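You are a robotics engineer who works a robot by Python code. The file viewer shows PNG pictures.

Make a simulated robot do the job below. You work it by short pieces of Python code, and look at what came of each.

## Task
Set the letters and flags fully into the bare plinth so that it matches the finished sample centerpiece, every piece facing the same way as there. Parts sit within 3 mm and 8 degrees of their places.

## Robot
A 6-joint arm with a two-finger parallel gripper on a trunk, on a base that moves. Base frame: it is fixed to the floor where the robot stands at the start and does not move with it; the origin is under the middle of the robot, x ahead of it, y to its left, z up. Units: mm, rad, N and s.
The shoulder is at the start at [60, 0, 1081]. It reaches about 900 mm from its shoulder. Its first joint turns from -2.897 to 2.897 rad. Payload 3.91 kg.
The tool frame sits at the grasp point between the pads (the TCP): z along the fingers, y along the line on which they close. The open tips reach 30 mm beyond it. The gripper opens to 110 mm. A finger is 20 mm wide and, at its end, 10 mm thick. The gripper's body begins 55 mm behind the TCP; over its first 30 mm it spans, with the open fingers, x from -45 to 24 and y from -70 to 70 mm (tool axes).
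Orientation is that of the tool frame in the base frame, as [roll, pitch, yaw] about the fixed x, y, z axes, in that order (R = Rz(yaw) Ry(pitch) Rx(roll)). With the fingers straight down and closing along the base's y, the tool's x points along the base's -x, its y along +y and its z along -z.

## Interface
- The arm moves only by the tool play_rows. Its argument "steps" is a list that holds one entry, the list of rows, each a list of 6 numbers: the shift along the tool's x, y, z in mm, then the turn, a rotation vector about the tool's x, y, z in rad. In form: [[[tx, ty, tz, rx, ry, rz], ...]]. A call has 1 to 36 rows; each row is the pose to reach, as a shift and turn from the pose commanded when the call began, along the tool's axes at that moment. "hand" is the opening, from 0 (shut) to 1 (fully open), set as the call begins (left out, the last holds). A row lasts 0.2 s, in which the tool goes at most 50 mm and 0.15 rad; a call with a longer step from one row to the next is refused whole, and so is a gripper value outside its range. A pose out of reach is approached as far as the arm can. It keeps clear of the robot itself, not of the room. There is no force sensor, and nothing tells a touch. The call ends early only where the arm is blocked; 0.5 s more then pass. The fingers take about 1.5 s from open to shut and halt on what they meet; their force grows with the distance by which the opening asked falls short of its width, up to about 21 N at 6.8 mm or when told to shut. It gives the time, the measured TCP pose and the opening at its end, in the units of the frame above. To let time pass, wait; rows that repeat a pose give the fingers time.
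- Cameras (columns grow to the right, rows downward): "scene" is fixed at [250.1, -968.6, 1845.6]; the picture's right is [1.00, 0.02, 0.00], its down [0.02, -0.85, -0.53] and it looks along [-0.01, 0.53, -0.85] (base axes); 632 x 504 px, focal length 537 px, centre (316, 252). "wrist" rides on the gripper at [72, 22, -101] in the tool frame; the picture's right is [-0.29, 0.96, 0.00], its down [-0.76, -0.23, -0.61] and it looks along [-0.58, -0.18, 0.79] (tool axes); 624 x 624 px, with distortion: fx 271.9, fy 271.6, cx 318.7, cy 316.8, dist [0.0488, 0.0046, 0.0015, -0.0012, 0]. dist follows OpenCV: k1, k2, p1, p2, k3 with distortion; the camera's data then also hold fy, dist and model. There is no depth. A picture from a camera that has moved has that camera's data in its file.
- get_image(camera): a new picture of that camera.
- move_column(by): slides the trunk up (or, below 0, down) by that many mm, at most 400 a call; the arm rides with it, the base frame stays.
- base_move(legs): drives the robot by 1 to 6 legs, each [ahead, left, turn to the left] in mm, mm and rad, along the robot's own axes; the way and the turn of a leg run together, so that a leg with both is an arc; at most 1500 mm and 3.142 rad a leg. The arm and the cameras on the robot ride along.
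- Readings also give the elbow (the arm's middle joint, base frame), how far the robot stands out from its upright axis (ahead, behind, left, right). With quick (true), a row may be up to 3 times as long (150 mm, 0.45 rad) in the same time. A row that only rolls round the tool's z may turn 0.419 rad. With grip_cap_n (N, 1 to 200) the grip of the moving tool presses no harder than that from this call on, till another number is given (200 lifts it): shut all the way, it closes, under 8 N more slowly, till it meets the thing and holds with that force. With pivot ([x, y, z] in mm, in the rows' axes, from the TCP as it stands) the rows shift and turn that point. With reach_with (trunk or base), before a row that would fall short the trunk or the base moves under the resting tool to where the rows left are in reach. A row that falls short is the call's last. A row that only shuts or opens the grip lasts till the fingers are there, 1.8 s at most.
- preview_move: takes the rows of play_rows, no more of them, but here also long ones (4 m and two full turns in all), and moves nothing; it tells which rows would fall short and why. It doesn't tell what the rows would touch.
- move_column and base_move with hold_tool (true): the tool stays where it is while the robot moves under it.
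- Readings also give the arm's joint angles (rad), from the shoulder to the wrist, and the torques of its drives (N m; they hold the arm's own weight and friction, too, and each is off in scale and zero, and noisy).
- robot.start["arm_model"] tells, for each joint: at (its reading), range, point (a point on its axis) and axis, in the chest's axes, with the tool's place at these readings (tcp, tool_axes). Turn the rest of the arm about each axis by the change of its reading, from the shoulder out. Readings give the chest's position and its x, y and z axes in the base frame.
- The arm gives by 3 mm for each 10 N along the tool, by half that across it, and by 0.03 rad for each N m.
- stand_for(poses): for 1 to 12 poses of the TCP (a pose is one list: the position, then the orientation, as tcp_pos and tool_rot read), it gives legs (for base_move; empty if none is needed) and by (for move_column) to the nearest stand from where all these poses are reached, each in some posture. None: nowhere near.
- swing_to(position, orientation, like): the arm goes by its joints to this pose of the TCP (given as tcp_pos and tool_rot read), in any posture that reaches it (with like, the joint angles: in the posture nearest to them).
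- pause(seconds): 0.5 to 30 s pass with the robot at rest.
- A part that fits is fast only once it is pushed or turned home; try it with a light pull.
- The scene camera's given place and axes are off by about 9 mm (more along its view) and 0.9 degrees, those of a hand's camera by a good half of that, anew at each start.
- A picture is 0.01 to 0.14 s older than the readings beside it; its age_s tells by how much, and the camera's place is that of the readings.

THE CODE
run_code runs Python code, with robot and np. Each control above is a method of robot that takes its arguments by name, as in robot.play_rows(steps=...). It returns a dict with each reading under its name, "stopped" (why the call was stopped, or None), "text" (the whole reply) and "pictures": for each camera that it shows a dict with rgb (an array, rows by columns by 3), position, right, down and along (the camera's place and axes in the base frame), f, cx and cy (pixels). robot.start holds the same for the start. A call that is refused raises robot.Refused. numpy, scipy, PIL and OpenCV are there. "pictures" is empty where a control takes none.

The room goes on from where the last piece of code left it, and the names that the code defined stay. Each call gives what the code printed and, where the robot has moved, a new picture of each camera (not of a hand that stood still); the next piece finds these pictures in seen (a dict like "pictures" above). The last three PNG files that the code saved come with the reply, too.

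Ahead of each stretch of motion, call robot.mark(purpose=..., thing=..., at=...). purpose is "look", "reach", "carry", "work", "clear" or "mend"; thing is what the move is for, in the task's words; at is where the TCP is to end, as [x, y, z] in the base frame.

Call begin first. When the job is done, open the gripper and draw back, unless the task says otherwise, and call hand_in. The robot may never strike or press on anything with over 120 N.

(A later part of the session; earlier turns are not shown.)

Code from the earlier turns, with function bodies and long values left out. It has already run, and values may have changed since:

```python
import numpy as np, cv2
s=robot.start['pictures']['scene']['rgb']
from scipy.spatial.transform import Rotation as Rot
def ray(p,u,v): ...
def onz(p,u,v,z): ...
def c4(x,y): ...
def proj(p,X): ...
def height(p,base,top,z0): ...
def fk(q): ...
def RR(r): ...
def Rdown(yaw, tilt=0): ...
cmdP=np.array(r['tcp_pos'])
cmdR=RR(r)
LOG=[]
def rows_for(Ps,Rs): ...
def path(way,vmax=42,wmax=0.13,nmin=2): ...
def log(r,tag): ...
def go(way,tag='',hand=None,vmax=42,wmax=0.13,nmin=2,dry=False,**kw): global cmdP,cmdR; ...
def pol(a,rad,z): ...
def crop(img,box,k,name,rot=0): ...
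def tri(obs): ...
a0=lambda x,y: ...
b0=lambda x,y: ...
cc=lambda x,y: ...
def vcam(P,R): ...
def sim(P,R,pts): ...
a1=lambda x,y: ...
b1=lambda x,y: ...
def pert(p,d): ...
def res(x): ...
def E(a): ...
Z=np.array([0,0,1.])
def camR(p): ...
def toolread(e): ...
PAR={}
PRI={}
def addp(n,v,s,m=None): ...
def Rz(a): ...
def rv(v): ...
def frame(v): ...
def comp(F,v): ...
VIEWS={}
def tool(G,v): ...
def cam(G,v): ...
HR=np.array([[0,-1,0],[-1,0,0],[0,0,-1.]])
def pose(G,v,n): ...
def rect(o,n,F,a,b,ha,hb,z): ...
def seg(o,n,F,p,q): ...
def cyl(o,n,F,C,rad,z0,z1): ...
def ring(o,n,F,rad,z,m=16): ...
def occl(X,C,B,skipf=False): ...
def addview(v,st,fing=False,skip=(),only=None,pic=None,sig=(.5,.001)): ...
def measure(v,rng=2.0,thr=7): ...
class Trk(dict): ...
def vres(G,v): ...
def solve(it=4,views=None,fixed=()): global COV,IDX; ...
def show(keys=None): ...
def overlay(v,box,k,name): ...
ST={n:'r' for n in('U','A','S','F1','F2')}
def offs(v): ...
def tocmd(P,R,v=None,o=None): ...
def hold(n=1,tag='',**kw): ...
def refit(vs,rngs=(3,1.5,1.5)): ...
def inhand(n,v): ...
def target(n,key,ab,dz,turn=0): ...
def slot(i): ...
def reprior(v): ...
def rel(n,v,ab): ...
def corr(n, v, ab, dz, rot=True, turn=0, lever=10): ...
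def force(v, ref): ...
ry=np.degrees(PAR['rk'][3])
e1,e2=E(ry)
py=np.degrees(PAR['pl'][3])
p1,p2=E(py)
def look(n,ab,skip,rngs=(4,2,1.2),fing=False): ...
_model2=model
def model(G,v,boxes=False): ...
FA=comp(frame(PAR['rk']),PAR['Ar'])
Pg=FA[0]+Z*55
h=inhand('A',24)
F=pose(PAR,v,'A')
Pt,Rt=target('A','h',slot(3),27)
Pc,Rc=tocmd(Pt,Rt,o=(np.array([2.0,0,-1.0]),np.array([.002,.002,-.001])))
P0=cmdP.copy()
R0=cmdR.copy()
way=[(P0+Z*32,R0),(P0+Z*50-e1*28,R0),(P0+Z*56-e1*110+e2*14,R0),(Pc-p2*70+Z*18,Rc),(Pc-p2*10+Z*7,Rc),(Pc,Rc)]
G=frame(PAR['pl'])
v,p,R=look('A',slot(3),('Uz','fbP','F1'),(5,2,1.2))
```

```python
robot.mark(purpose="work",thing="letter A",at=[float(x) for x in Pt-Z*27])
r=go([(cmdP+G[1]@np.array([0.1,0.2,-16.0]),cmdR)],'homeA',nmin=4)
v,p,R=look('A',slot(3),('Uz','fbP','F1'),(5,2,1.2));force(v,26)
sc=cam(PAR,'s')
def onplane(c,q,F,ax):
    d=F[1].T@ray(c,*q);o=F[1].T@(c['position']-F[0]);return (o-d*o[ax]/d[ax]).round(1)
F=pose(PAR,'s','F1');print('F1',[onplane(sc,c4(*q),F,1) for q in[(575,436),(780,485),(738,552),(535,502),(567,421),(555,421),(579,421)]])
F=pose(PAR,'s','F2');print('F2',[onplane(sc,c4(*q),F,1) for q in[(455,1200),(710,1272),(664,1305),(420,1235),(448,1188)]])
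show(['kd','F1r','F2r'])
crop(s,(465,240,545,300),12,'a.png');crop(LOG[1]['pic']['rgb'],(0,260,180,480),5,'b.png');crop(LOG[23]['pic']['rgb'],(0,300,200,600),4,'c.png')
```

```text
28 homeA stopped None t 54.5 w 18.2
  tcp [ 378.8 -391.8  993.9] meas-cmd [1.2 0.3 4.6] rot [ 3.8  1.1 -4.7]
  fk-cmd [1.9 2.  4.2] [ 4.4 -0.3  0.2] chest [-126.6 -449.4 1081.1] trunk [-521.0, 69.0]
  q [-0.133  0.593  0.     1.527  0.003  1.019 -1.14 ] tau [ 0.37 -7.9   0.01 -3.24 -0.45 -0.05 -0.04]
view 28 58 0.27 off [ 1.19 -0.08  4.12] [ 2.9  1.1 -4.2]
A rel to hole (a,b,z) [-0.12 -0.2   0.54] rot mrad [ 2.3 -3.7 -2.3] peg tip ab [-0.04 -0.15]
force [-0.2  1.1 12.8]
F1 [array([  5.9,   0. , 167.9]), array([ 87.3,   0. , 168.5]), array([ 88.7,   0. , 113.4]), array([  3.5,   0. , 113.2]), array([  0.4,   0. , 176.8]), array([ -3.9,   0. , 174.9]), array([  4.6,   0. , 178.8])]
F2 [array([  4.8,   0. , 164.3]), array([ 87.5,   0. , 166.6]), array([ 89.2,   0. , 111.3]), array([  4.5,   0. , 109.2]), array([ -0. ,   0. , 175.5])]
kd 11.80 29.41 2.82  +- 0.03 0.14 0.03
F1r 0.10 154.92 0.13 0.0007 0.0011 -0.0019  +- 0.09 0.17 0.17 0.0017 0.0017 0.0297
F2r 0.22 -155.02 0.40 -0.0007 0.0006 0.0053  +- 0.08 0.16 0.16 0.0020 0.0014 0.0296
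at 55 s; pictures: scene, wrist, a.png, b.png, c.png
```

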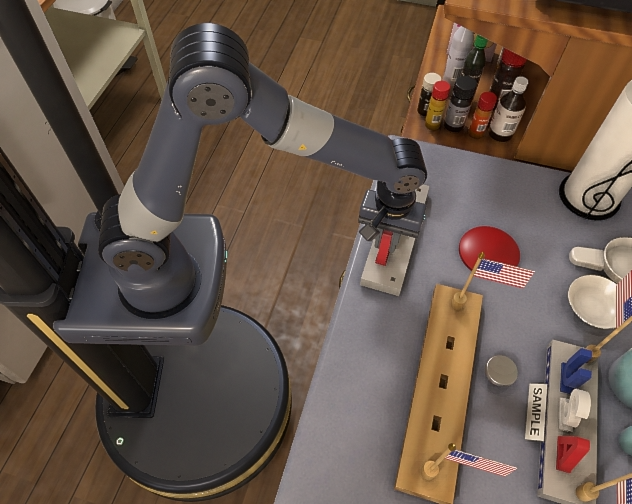

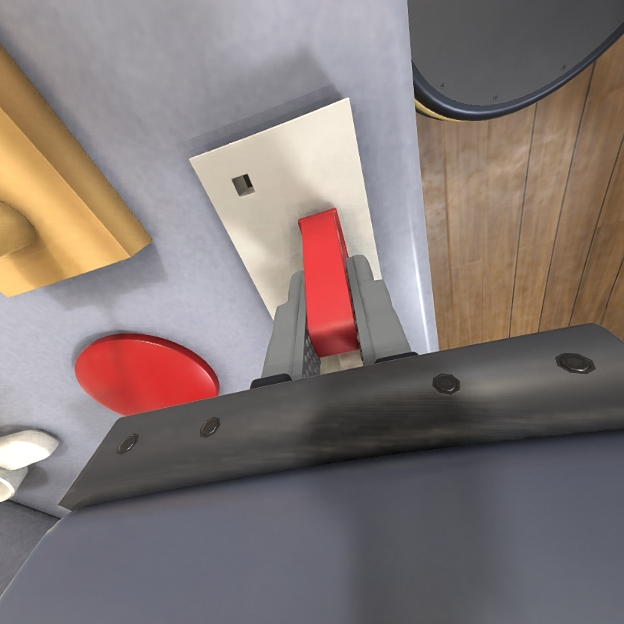

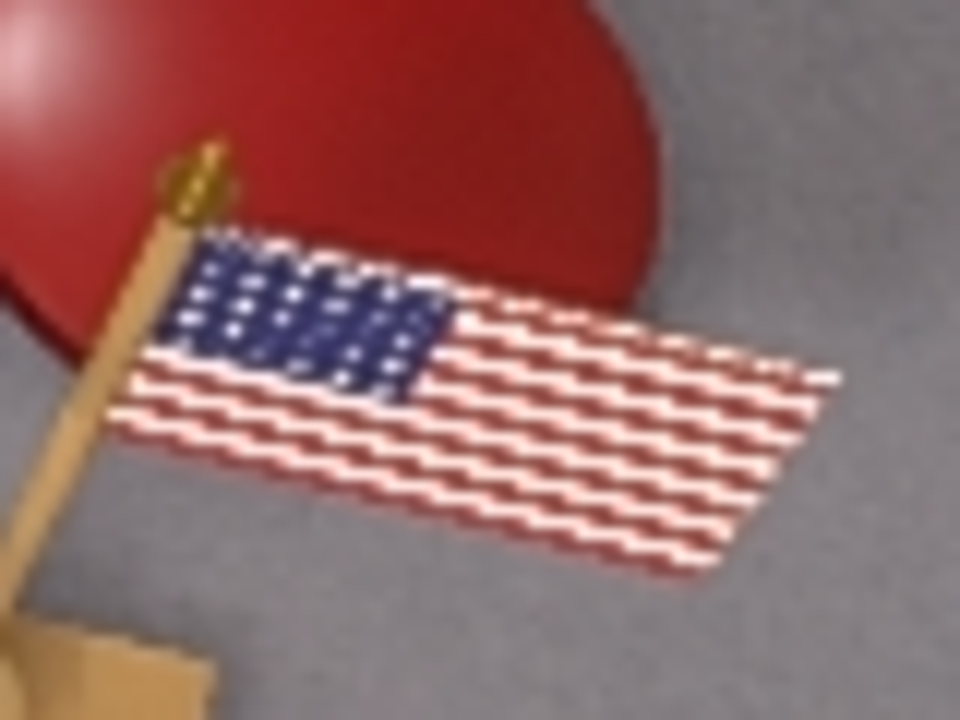

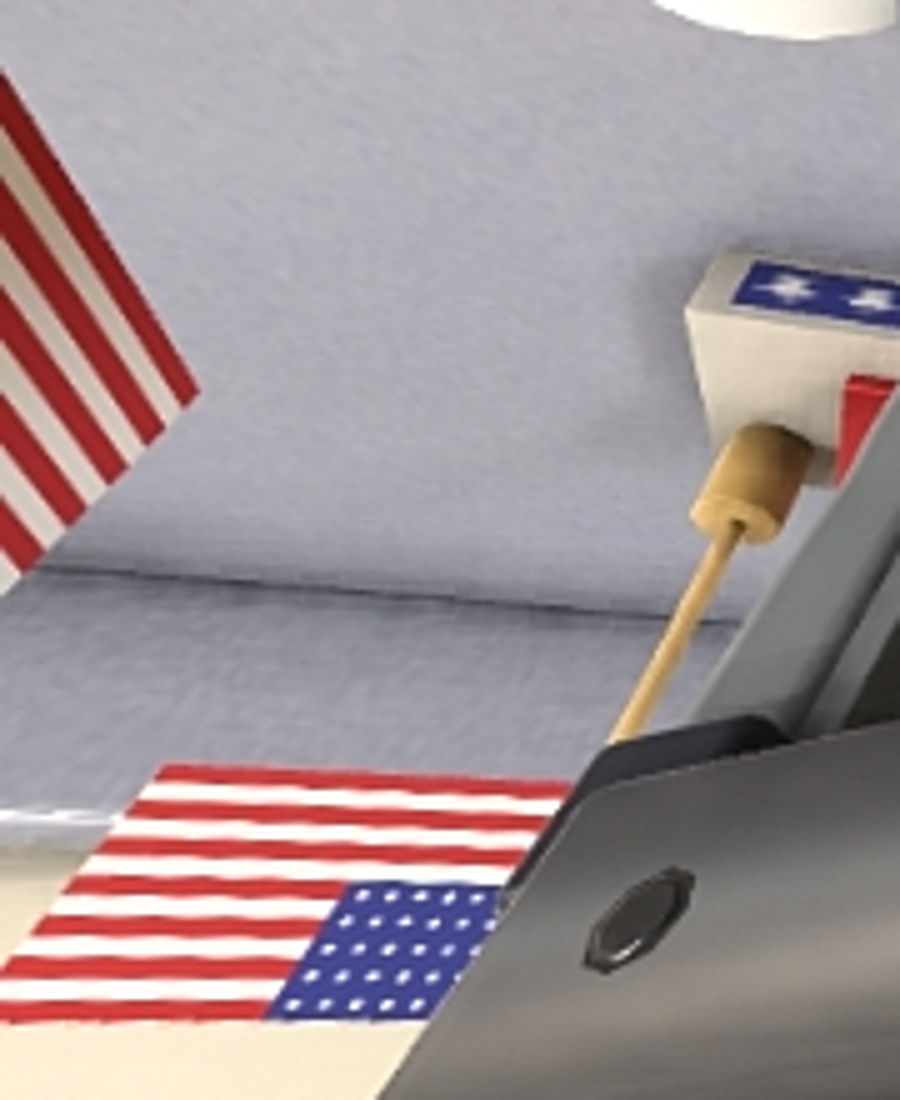

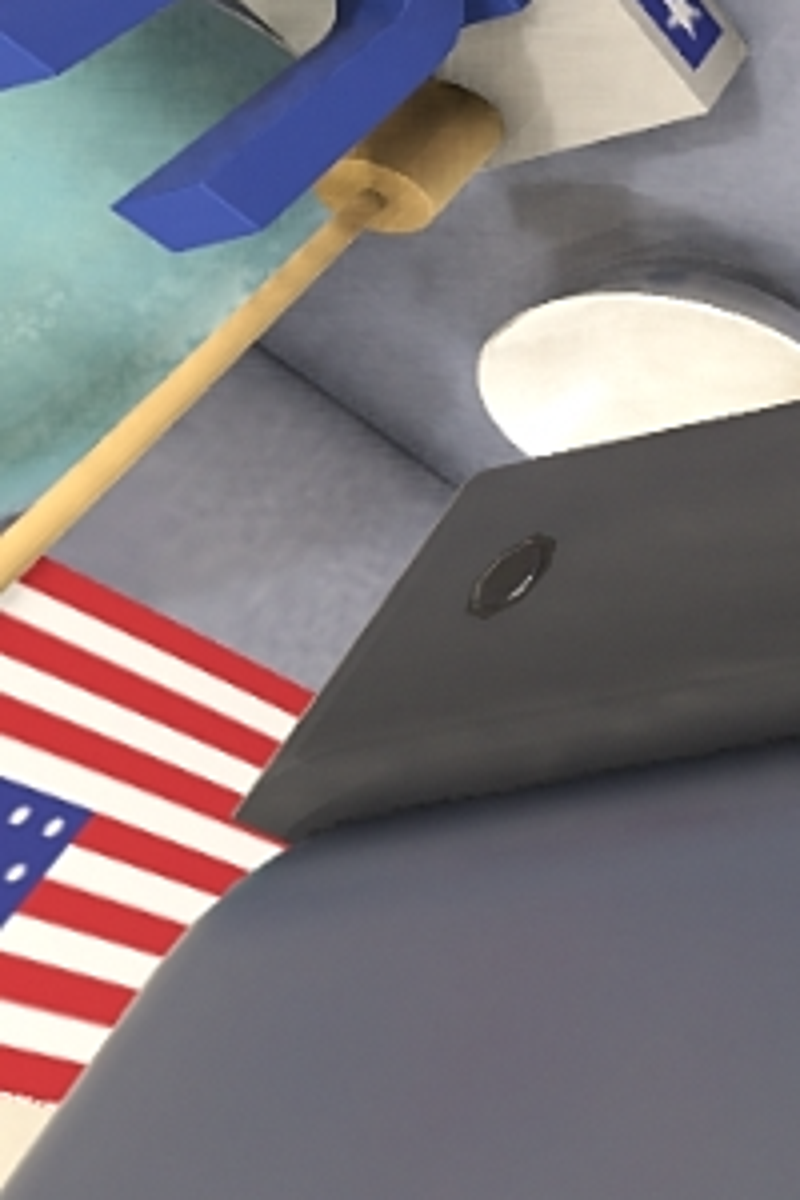

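```python
def az(a,b): d=b-a;return np.degrees(np.arctan2(d[1],d[0])).round(1)
c=cam(PAR,1);a,b=onz(c,565/5-.5,260+783/5-.5,1050),onz(c,163/5-.5,260+765/5-.5,1050);print('sample right cloth',a,b,az(a,b))
c=cam(PAR,23);a,b=onz(c,48/4-.5,300+558/4-.5,1050),onz(c,312/4-.5,300+693/4-.5,1050);print('sample left cloth',a,b,az(a,b))
c=cam(PAR,0);a,b=onz(c,*a0(876,197),938),onz(c,*a0(252,300),938);print('sample front edge',a,b,az(a,b))
robot.mark(purpose="clear",thing="letter A",at=[float(x) for x in cmdP+Z*80])
r=go([(cmdP+Z*4,cmdR)],'openA',hand=0.36,nmin=3)
addp('Ap',[slot(3)[0],slot(3)[1],0,0,0,0],np.array([.3,.3,.15,.003,.003,.015]));ST['A']='p'
ry=np.degrees(PAR['rk'][3]);e1,e2=E(ry)
TH=30;Rf=Rdown(ry-90,TH);tz=Rf[:,2]
FF=comp(frame(PAR['rk']),PAR['F1r']);Pg=FF[0]+Z*127-14*tz;OFF=np.array([1.8,0,-2.])
pre=Pg-tz*45-e1*18-OFF;P0=cmdP.copy()
way=[(P0+Z*40,cmdR),(P0+Z*78-p2*5,Rdown(py-4,1)),(pre-e1*75+e2*35+Z*2,Rdown(ry-55,16)),(pre-e1*25+e2*3+Z*4,Rdown(ry-84,27)),(pre,Rf)]
print(r['width'],path(way,36,.14)[0].round());go(way,dry=True,vmax=36,wmax=.14)
robot.mark(purpose="reach",thing="near flag",at=[float(x) for x in Pg])
r=go(way,'preF1',vmax=36,wmax=.14)
v,=look(None,None,('Uz','fbP'),(4,2,1.2),True);show(['F1r','kd','he'])
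overlay(v,(160,20,500,380),4,'a.png')
```

```text
sample right cloth [ 665.40517317 -837.31413329 1050.        ] [ 644.45272236 -914.30715644 1050.        ] -105.2
sample left cloth [ 731.06276756 -600.45528457 1050.        ] [ 745.65644047 -548.39785159 1050.        ] 74.3
sample front edge [ 606.85097766 -831.73806485  938.        ] [ 682.34243833 -573.66811527  938.        ] 73.7
29 openA stopped None t 55.6 w 39.6
  tcp [ 377.9 -393.   992.6] meas-cmd [ 0.3 -0.9 -0.7] rot [ 1.9  1.7 -4.7]
  fk-cmd [ 0.7  0.7 -2.1] [ 3.2  2.6 -1.3] chest [-126.4 -451.3 1079.9] trunk [-521.0, 69.0]
  q [-0.131  0.593  0.     1.531  0.002  1.018 -1.14 ] tau [ -0.13 -13.8   -0.05  -6.23  -0.03  -0.19  -0.07]
39.6 [[ 378. -392. 1009.]
 [ 378. -392. 1038.]
 [ 376. -397. 1072.]
 [ 377. -402. 1085.]
 [ 379. -408. 1096.]
 [ 383. -414. 1105.]
 [ 387. -420. 1112.]
 [ 392. -427. 1117.]
 [ 398. -435. 1119.]
 [ 404. -443. 1121.]
 [ 411. -454. 1121.]
 [ 421. -466. 1122.]
 [ 434. -478. 1122.]
 [ 450. -487. 1121.]
 [ 464. -492. 1118.]]
15 every row is in reach
30 preF1 stopped None t 59.0 w 39.6
  tcp [ 464.9 -492.2 1116.7] meas-cmd [ 1.3 -0.  -1.4] rot [1.4 3.3 1.6]
  fk-cmd [ 0.9  1.2 -1.8] [1.9 4.3 4.8] chest [-126.5 -451.5 1079.9] trunk [-521.0, 69.0]
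  q [ 0.033  0.421  0.     1.456 -0.164  0.763  0.321] tau [ -0.28 -12.44   0.05  -7.86  -0.09  -0.7   -0.02]
view 30 138 0.44 off [ 0.59 -0.68 -1.  ] [1.4 3.8 0.6]
F1r 0.13 154.93 0.15 0.0013 0.0007 -0.0034  +- 0.08 0.13 0.13 0.0010 0.0015 0.0296
kd 11.81 29.36 2.8922  +- 0.0273 0.11 0.0258
he -6.98 2.25 4.18 0.0120 0.0005 -0.0002  +- 0.04 0.25 0.32 0.0004 0.0003 0.0003
at 59 s; pictures: scene, wrist, a.png
```

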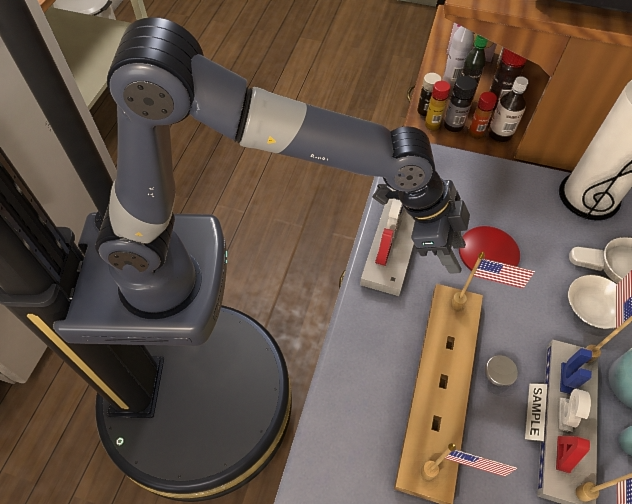

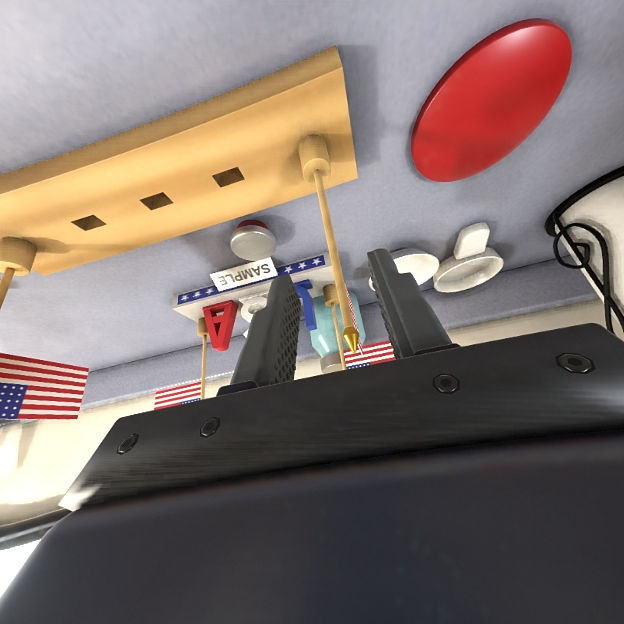

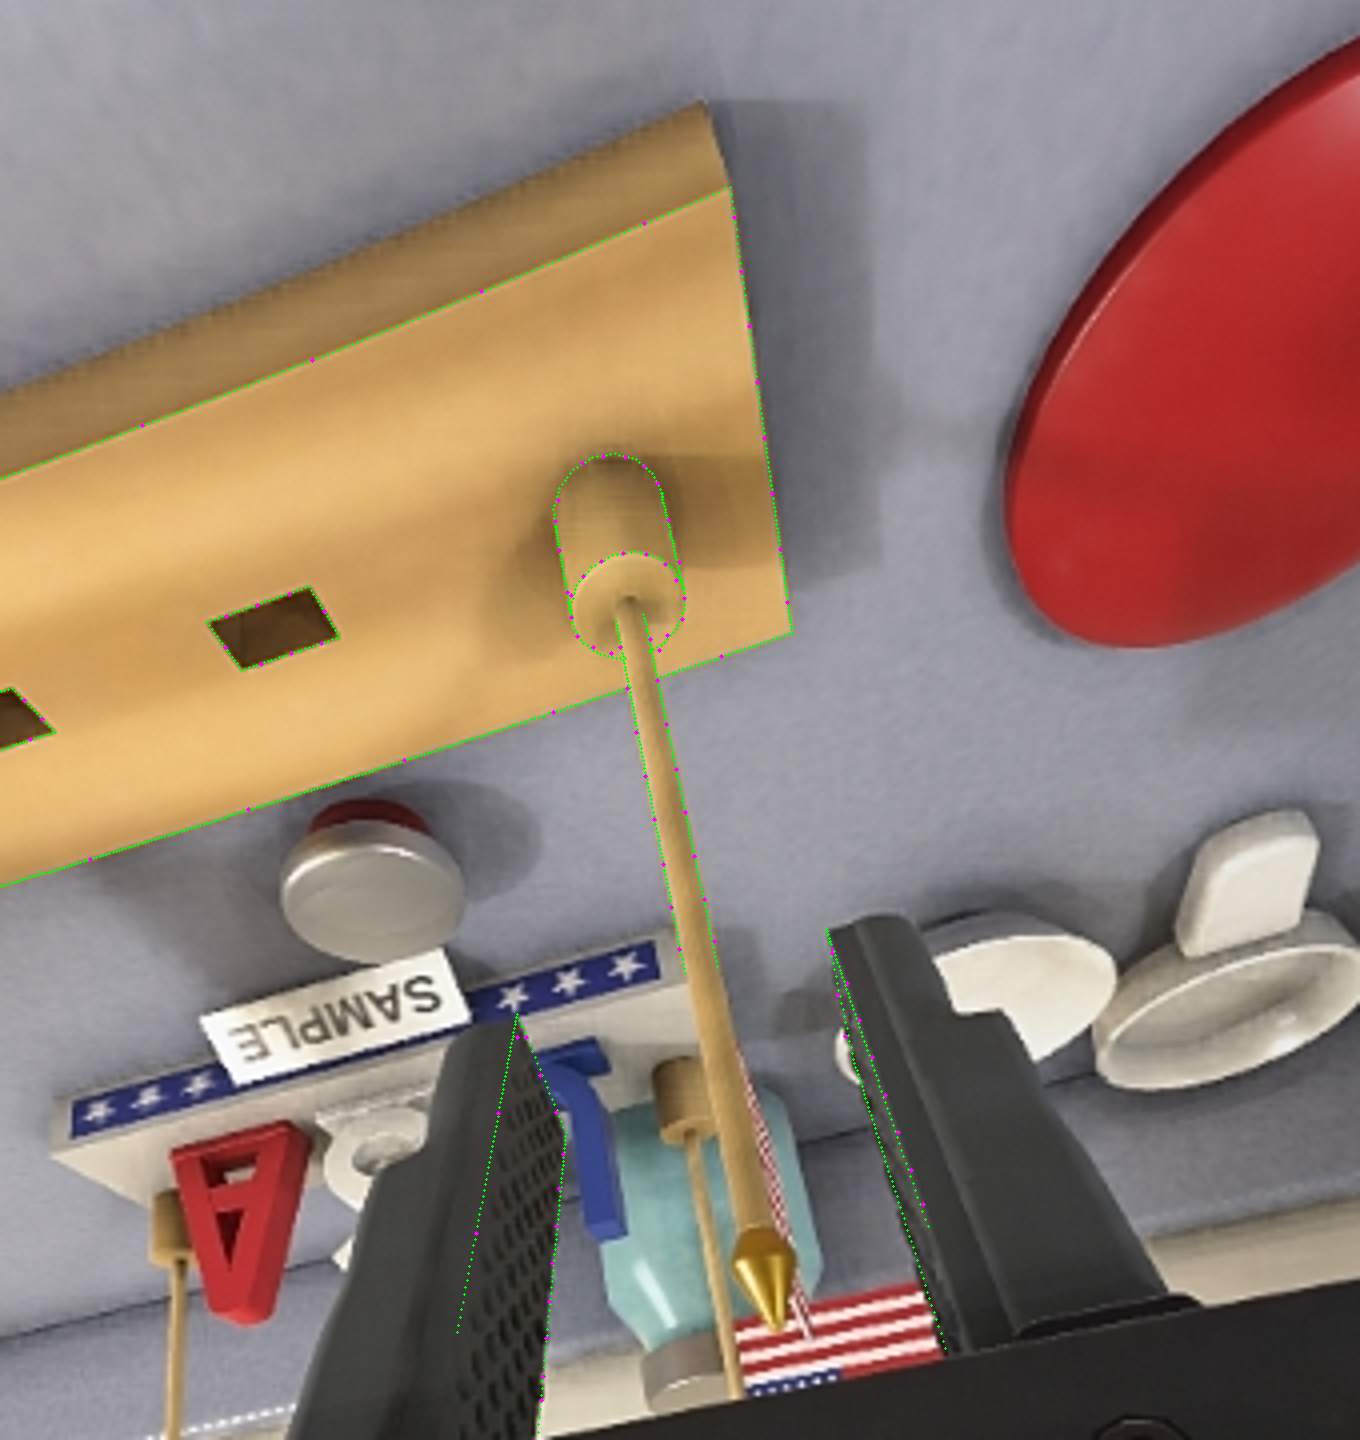

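```python
c=cam(PAR,30);F=pose(PAR,30,'F1')
tips=[onplane(c,(160+x/4-.5,20+y/4-.5),F,0) for x,y in[(778,1331),(733,1275),(797,1262),(812,1338)]];print(tips)
print('cloth corner',onplane(c,(160+812/4-.5,20+1338/4-.5),(F[0]+F[1]@[88,0,0],F[1]),0))
assert tips[0][2]<195
Pg=F[0]+F[1][:,2]*127-14*tz
Pc,Rc=tocmd(Pg,Rf,o=(offs(30)[0],offs(30)[1]*.6))
r=go([(Pc-tz*18-e1*2,Rc),(Pc,Rc)],'atF1',vmax=20)
v,=look(None,None,('Uz','fbP'),(3,1.5),True)
F=pose(PAR,v,'F1');P,R=tool(PAR,v);print('pole in tool',R.T@(F[0]+F[1][:,2]*127-P),R.T@(F[0]+F[1][:,2]*188-P))
```

```text
[array([  0. ,   0.4, 186. ]), array([  0. ,  -4.7, 175.9]), array([  0. ,   5.3, 176. ]), array([  0.,   5., 188.])]
cloth corner [  0.    0.8 164.5]
31 atF1 stopped None t 60.0 w 39.6
  tcp [ 506.5 -501.2 1076.1] meas-cmd [ 2.6  1.2 -2. ] rot [3.6 7.3 3.4]
  fk-cmd [ 2.1  1.6 -1.9] [3.  6.7 5.9] chest [-126.3 -451.5 1079.9] trunk [-521.0, 69.0]
  q [ 0.051  0.571  0.     1.365 -0.161  0.702  0.309] tau [-5.40e-01 -1.47e+01  1.00e-02 -7.65e+00 -1.90e-01 -7.30e-01  2.00e-02]
view 31 125 0.53 off [ 1.94 -0.41 -1.63] [2.6 6.7 3.1]
pole in tool [ 0.65221099 -0.63004002 12.72384738] [-29.61783832  -0.67580287 -40.23577895]
at 60 s; pictures: scene, wrist
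```

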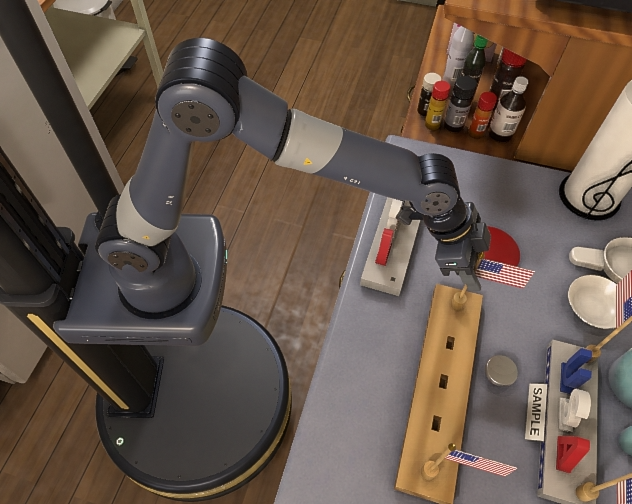

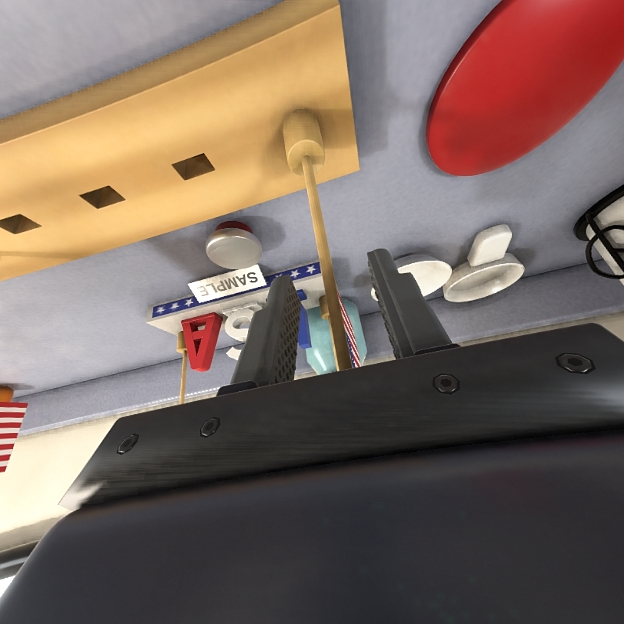

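```python
HB={}
def pose(G,v,n):
    st=VIEWS[v]['st'].get(n)
    if st is None: return None
    if st=='r': return comp(frame(G['rk']),G[n+'r'])
    if st[0]=='p': return comp(frame(G['pl']),G[n+st])
    P,R=tool(G,v);h=G[n+st]
    if n+st in HB:
        p0,R0=HB[n+st];return comp((P+R@p0,R@R0),h)
    return P+R@h[:3],R@rv(h[3:])@HR
def held(n,key,v):
    F=pose(PAR,v,n);P,R=tool(PAR,v);HB[n+key]=(R.T@(F[0]-P),R.T@F[1]);addp(n+key,np.zeros(6),np.array([2,2,1,.015,.015,.02]));ST[n]=key
held('F1','h',31)
r=hold(1,'gripF1',hand=0.0)
v,=look(None,None,('Uz','fbP'),(4,2,1.2));show(['F1h']);F=pose(PAR,v,'F1');G=frame(PAR['rk']);print(G[1].T@(F[0]-G[0]),Rot.from_matrix(G[1].T@F[1]).as_rotvec())
overlay(v,(230,80,430,380),4,'a.png')
crop(robot.get_image(camera='scene')['pictures']['scene']['rgb'],(430,220,550,320),8,'b.png')
```

```text
32 gripF1 stopped None t 60.9 w 4.8
  tcp [ 506.1 -501.2 1075.8] meas-cmd [ 2.2  1.2 -2.3] rot [ 1.  -2.3  3.4]
  fk-cmd [ 1.7  1.4 -1.8] [ 1.1 -2.5  5.5] chest [-126.4 -451.5 1079.9] trunk [-521.0, 69.0]
  q [ 0.051  0.567  0.     1.374 -0.166  0.688  0.314] tau [-7.700e-01 -1.419e+01 -4.000e-02 -8.010e+00 -2.000e-02 -6.400e-01
 -1.000e-02]
view 32 94 0.3 off [ 1.31 -0.27 -1.97] [ 0.2 -2.4  2.6]
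F1h -0.89 0.54 0.81 -0.0002 0.0046 -0.0024  +- 0.34 0.08 0.57 0.0010 0.0042 0.0198
[-9.59837819e-02  1.55411374e+02  9.09906450e-01] [ 0.00128721 -0.0044935  -0.01022239]
at 61 s; pictures: scene, wrist, a.png, b.png
```

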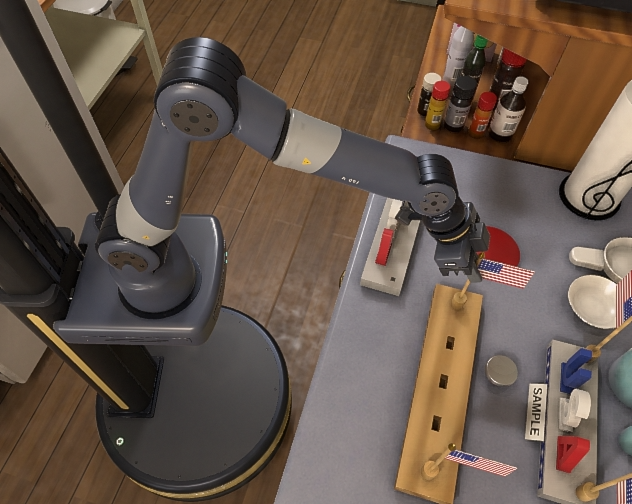

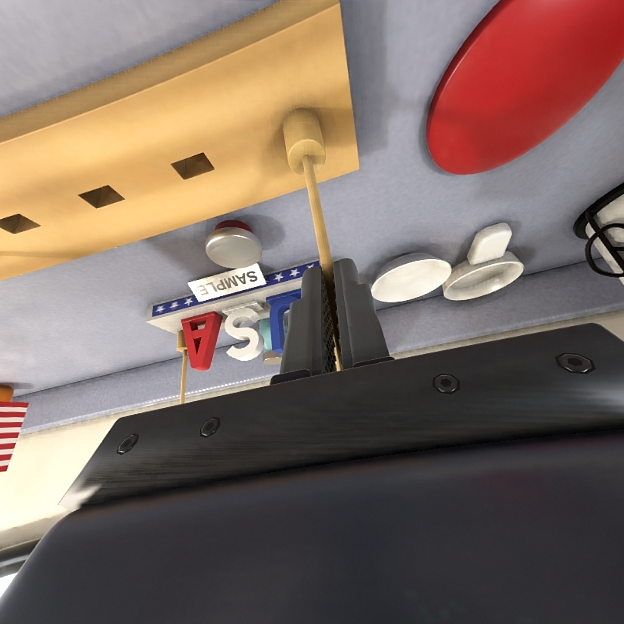

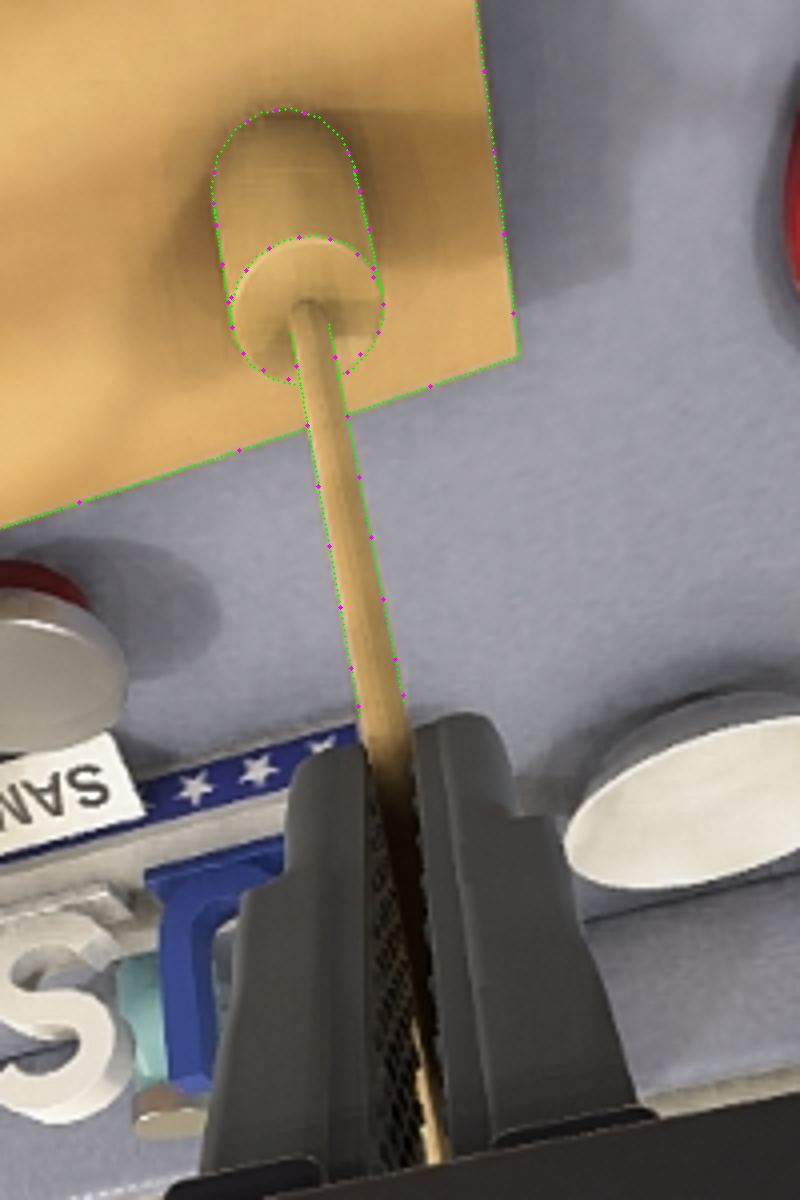

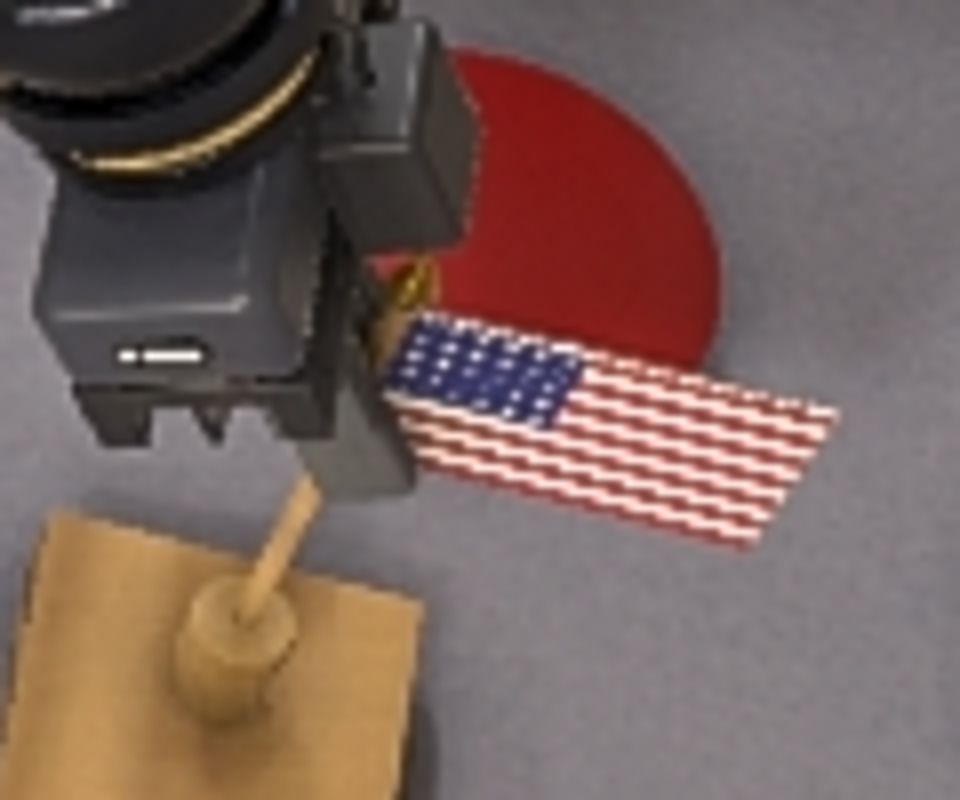

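```python
def hole(i): return (PAR['pld'][6],PAR['pld'][7]*(1 if i==1 else -1))
def ftarget(n,v,ab,dz,turn):
    F=pose(PAR,v,n);P,R=tool(PAR,v);G=frame(PAR['pl']);Rw=G[1]@Rz(turn);dR=Rw@F[1].T
    return G[0]+G[1]@np.array([ab[0],ab[1],dz])+dR@(P-F[0]),dR@R
Pt,Rt=ftarget('F1',32,hole(1),30,np.pi/2);Pc,Rc=tocmd(Pt,Rt,o=(np.array([2.0,0,-1.2]),np.array([0,.001,0.])))
P0=cmdP.copy();R0=cmdR.copy();py=np.degrees(PAR['pl'][3]);p1,p2=E(py)
way=[(P0+Z*30,R0),(P0+Z*56+e2*22-e1*5,Rz(.08)@R0),((P0+Pc)/2+Z*46+p1*0,Rz(.75)@R0),(Pc+p1*14-p2*25+Z*14,Rz(-.08)@Rc),(Pc,Rc)]
print(path(way,32,.13)[0].round());go(way,dry=True,vmax=32)
robot.mark(purpose="carry",thing="near flag",at=[float(x) for x in Pt-Z*30])
r=go(way,'hoverF1',vmax=32)
def frel(n,v,ab,turn):
    F=pose(PAR,v,n);G=frame(PAR['pl']);p=G[1].T@(F[0]-G[0])-[ab[0],ab[1],0];R=G[1].T@F[1]@Rz(-turn)
    print(n,'rel (a,b,z)',p.round(2),'rot mrad',(Rot.from_matrix(R).as_rotvec()*1000).round(1),'peg tip ab',(p-18*R[:,2])[:2].round(2));return p,R
v,=look(None,None,('Uz','fbP'),(4,2,1.2));show(['F1h','pl']);frel('F1',v,hole(1),np.pi/2)
overlay(v,(200,0,440,300),4,'a.png')
```

```text
[[ 504. -502. 1095.]
 [ 504. -497. 1121.]
 [ 504. -470. 1135.]
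 [ 501. -446. 1137.]
 [ 495. -422. 1138.]
 [ 489. -397. 1138.]
 [ 483. -374. 1138.]
 [ 479. -352. 1138.]
 [ 476. -332. 1136.]
 [ 474. -313. 1133.]
 [ 471. -293. 1129.]
 [ 467. -270. 1123.]
 [ 463. -247. 1115.]
 [ 460. -233. 1107.]]
14 every row is in reach
33 hoverF1 stopped None t 64.1 w 4.8
  tcp [ 461.4 -231.6 1107.6] meas-cmd [1.9 1.2 0.9] rot [-2.7  1.9  3.3]
  fk-cmd [ 0.6  2.9 -0.3] [-2.7  1.4  6.6] chest [-126.3 -451.  1079.9] trunk [-521.0, 69.0]
  q [-0.241  0.637  0.     1.164  0.501  1.114 -1.222] tau [ -0.43 -15.37   0.08  -8.26   0.53  -0.23  -0.08]
view 33 103 0.59 off [1.48 1.51 0.44] [-3.2  2.3  1.8]
F1h -0.47 0.43 0.10 -0.0011 0.0068 0.0012  +- 0.28 0.06 0.47 0.0007 0.0032 0.0196
pl 409.47 -333.47 938.04 1.2709  +- 0.12 0.15 0.36 0.0004
F1 rel (a,b,z) [-0.92  1.28 30.83] rot mrad [-5.6 -0.6  5.4] peg tip ab [-0.9   1.18]
at 64 s; pictures: scene, wrist, a.png
```

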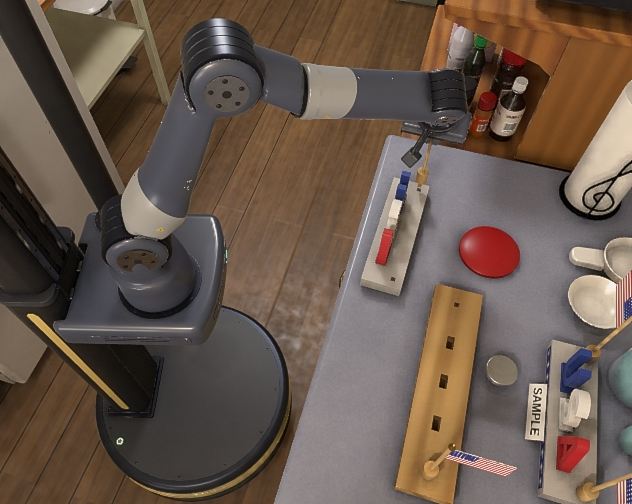

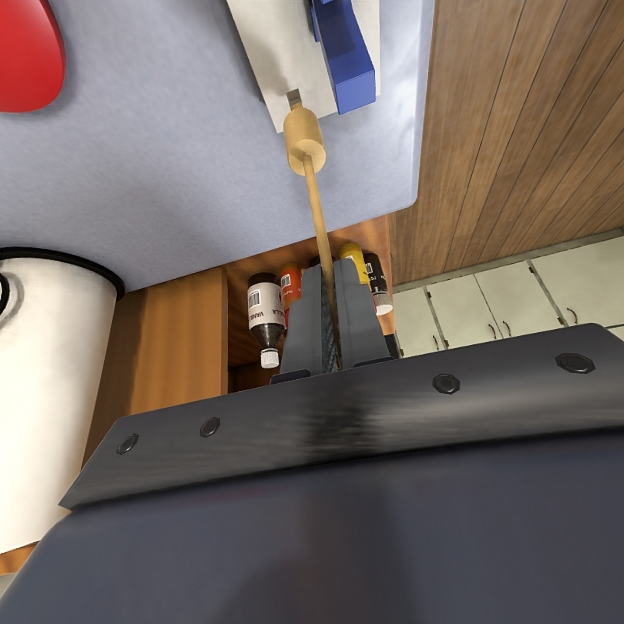

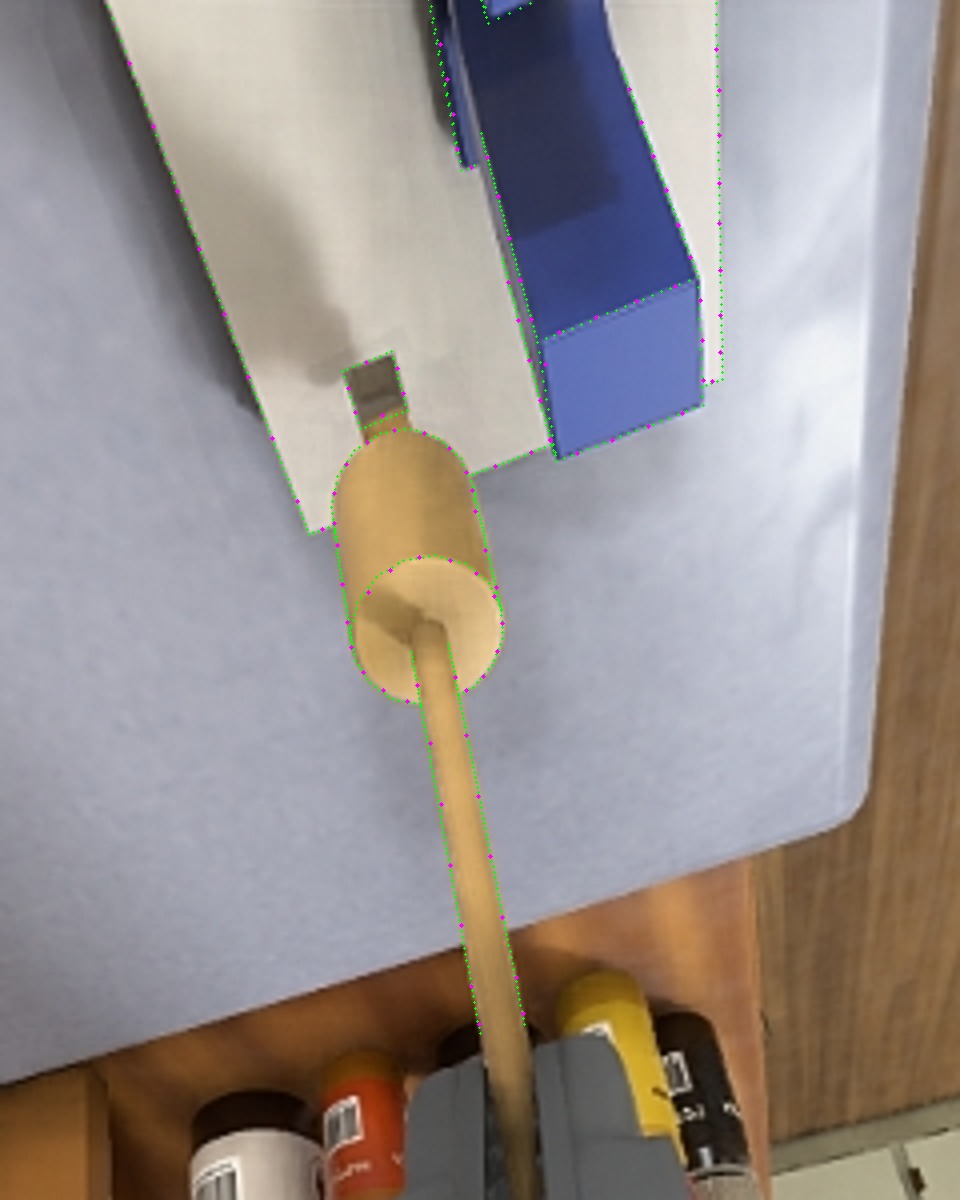

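```python
VIEWS[33]['skip']=('Uz','fbP','h1_2');refit([33],(1.5,1.2));p,R=frel('F1',33,hole(1),np.pi/2)
crop(LOG[33]['pic']['rgb'],(275,80,325,125),20,'a.png')
c=cam(PAR,33);F=pose(PAR,33,'F1');Fn=(F[0]+F[1]@[-3.8,0,0],F[1])
print([onplane(c,(200+x/4-.5,y/4-.5),Fn,0) for x,y in[(360,418),(403,403)]])
G=frame(PAR['pl'])
r=go([(cmdP+G[1]@np.array([-p[0]*.7,-p[1]*.6,23-p[2]]),cmdR)],'mouthF1',nmin=3)
v,=look(None,None,('Uz','fbP','h1_2'),(4,2,1.2));frel('F1',v,hole(1),np.pi/2)
crop(LOG[v]['pic']['rgb'],(275,80,325,125),20,'b.png')
```

```text
view 33 102 0.61 off [1.49 1.5  0.45] [-3.2  2.4  1.8]
F1 rel (a,b,z) [-0.91  1.26 30.84] rot mrad [-5.6 -0.6  5.4] peg tip ab [-0.9   1.16]
[array([  0. ,  -4. , -20.6]), array([  0. ,   3.6, -20.1])]
34 mouthF1 stopped None t 65.2 w 4.8
  tcp [ 461.9 -232.4 1097.8] meas-cmd [ 2.   1.4 -1.1] rot [-3.1  4.   2.4]
  fk-cmd [ 0.9  2.  -1.5] [-1.8  2.9  4.7] chest [-126.3 -451.1 1079.9] trunk [-521.0, 69.0]
  q [-0.237  0.646  0.     1.178  0.508  1.096 -1.236] tau [ -0.5  -15.68   0.04  -8.2    0.43  -0.26  -0.03]
view 34 109 0.55 off [ 1.79  0.7  -0.7 ] [-3.2  2.8  2.1]
F1 rel (a,b,z) [ 0.26 -0.13 21.76] rot mrad [-6.7 -0.4  7.8] peg tip ab [ 0.27 -0.25]
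at 65 s; pictures: scene, wrist, a.png, b.png
```

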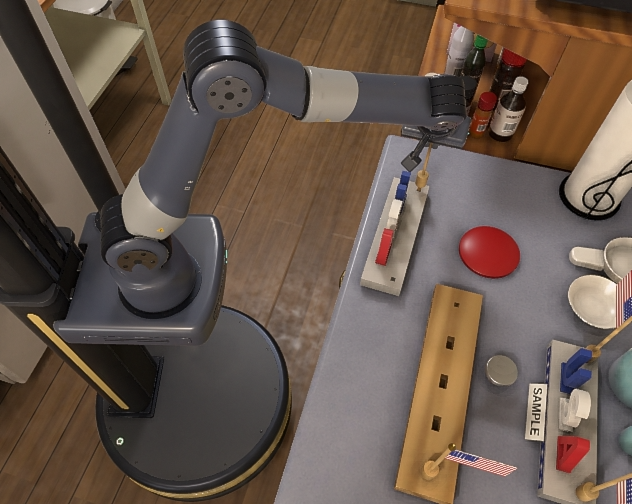

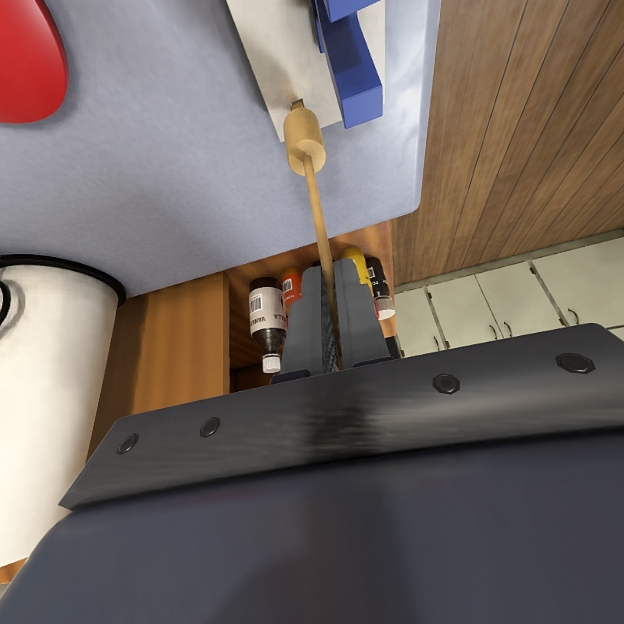

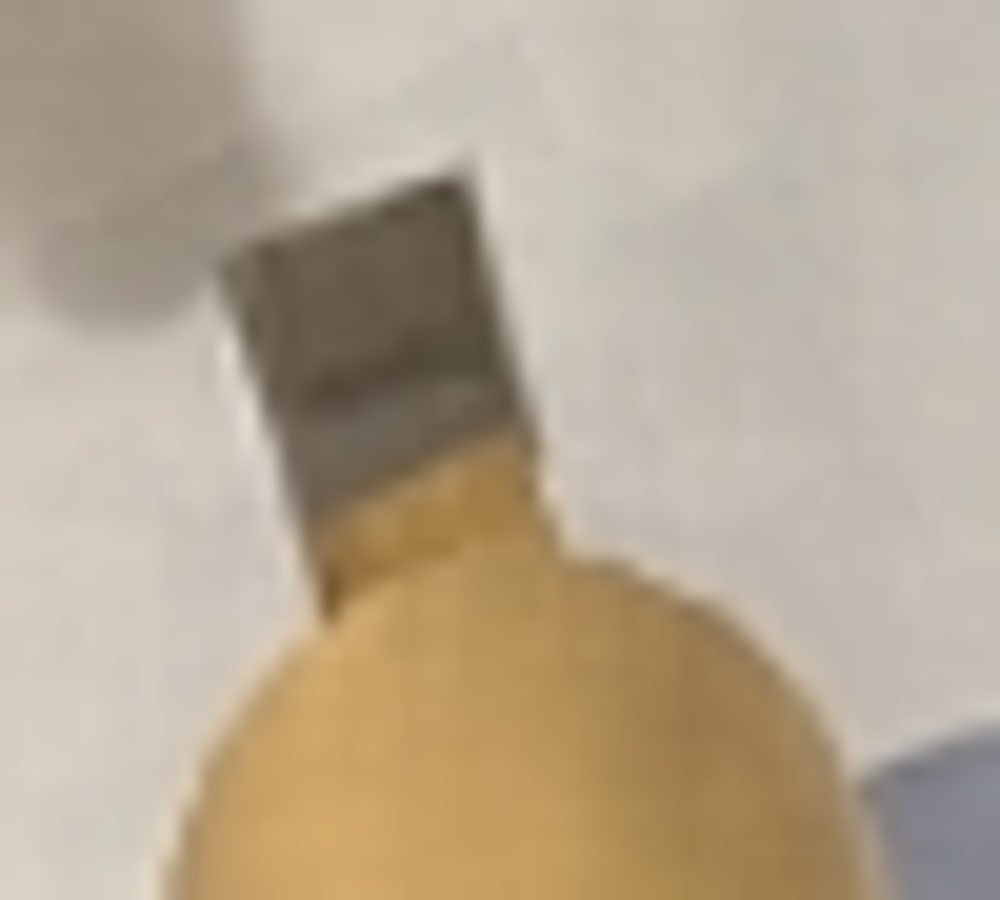

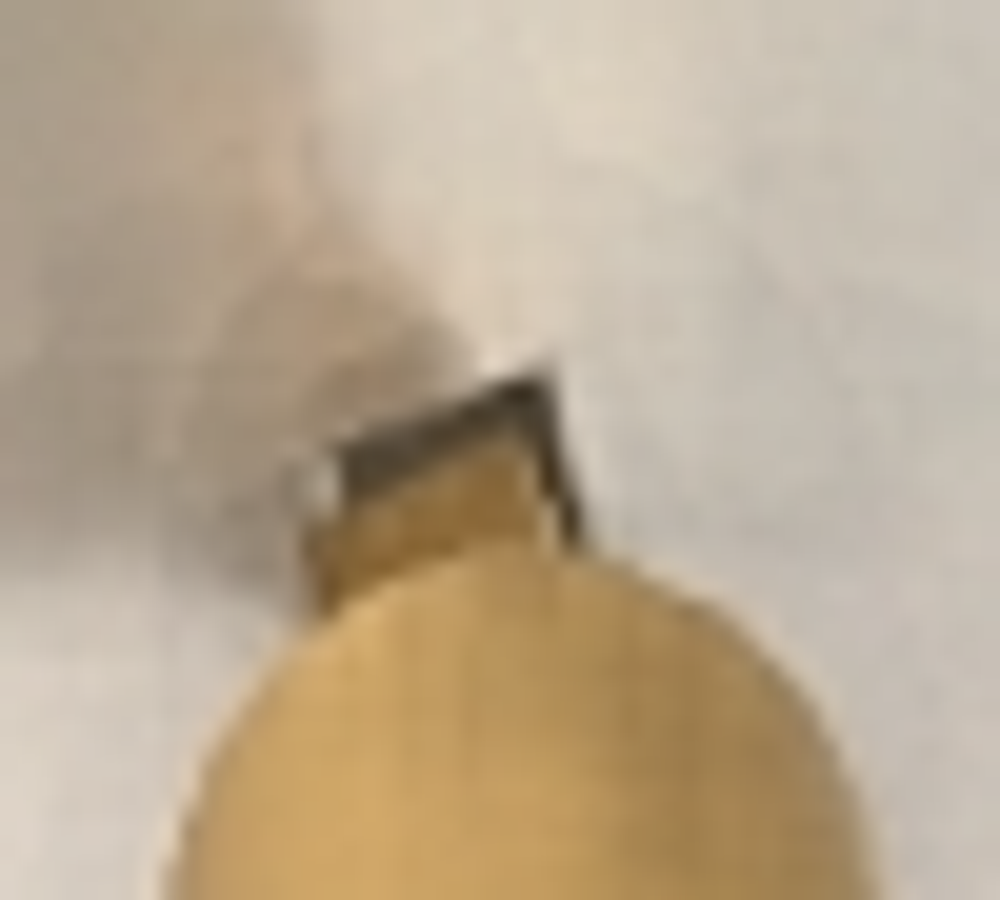

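```python
r=go([(cmdP+G[1]@np.array([-0.35,0.15,-2.5]),cmdR),(cmdP+G[1]@np.array([-0.35,0.15,-8]),cmdR)],'inF1',nmin=3)
v,=look(None,None,('Uz','fbP','h1_'),(4,2,1.2));frel('F1',v,hole(1),np.pi/2);force(v,34)
overlay(v,(240,20,400,280),4,'a.png')
```

```text
35 inF1 stopped None t 66.6 w 4.8
  tcp [ 462.2 -234.5 1090. ] meas-cmd [ 2.6 -1.  -0.9] rot [-2.9  4.8  0.9]
  fk-cmd [ 1.2  1.6 -0.7] [-0.3  2.2  6.4] chest [-126.3 -451.1 1079.9] trunk [-521.0, 69.0]
  q [-0.236  0.653  0.     1.19   0.515  1.08  -1.25 ] tau [ -0.32 -16.11  -0.07  -8.05   0.33  -0.42  -0.03]
view 35 106 0.84 off [ 2.21 -0.29 -0.73] [-2.2  4.9  1.9]
F1 rel (a,b,z) [ 0.23 -0.65 13.75] rot mrad [-4.8  1.6  7.8] peg tip ab [ 0.2  -0.74]
force [ 0.6  0.7 -0.6]
at 67 s; pictures: scene, wrist, a.png
```

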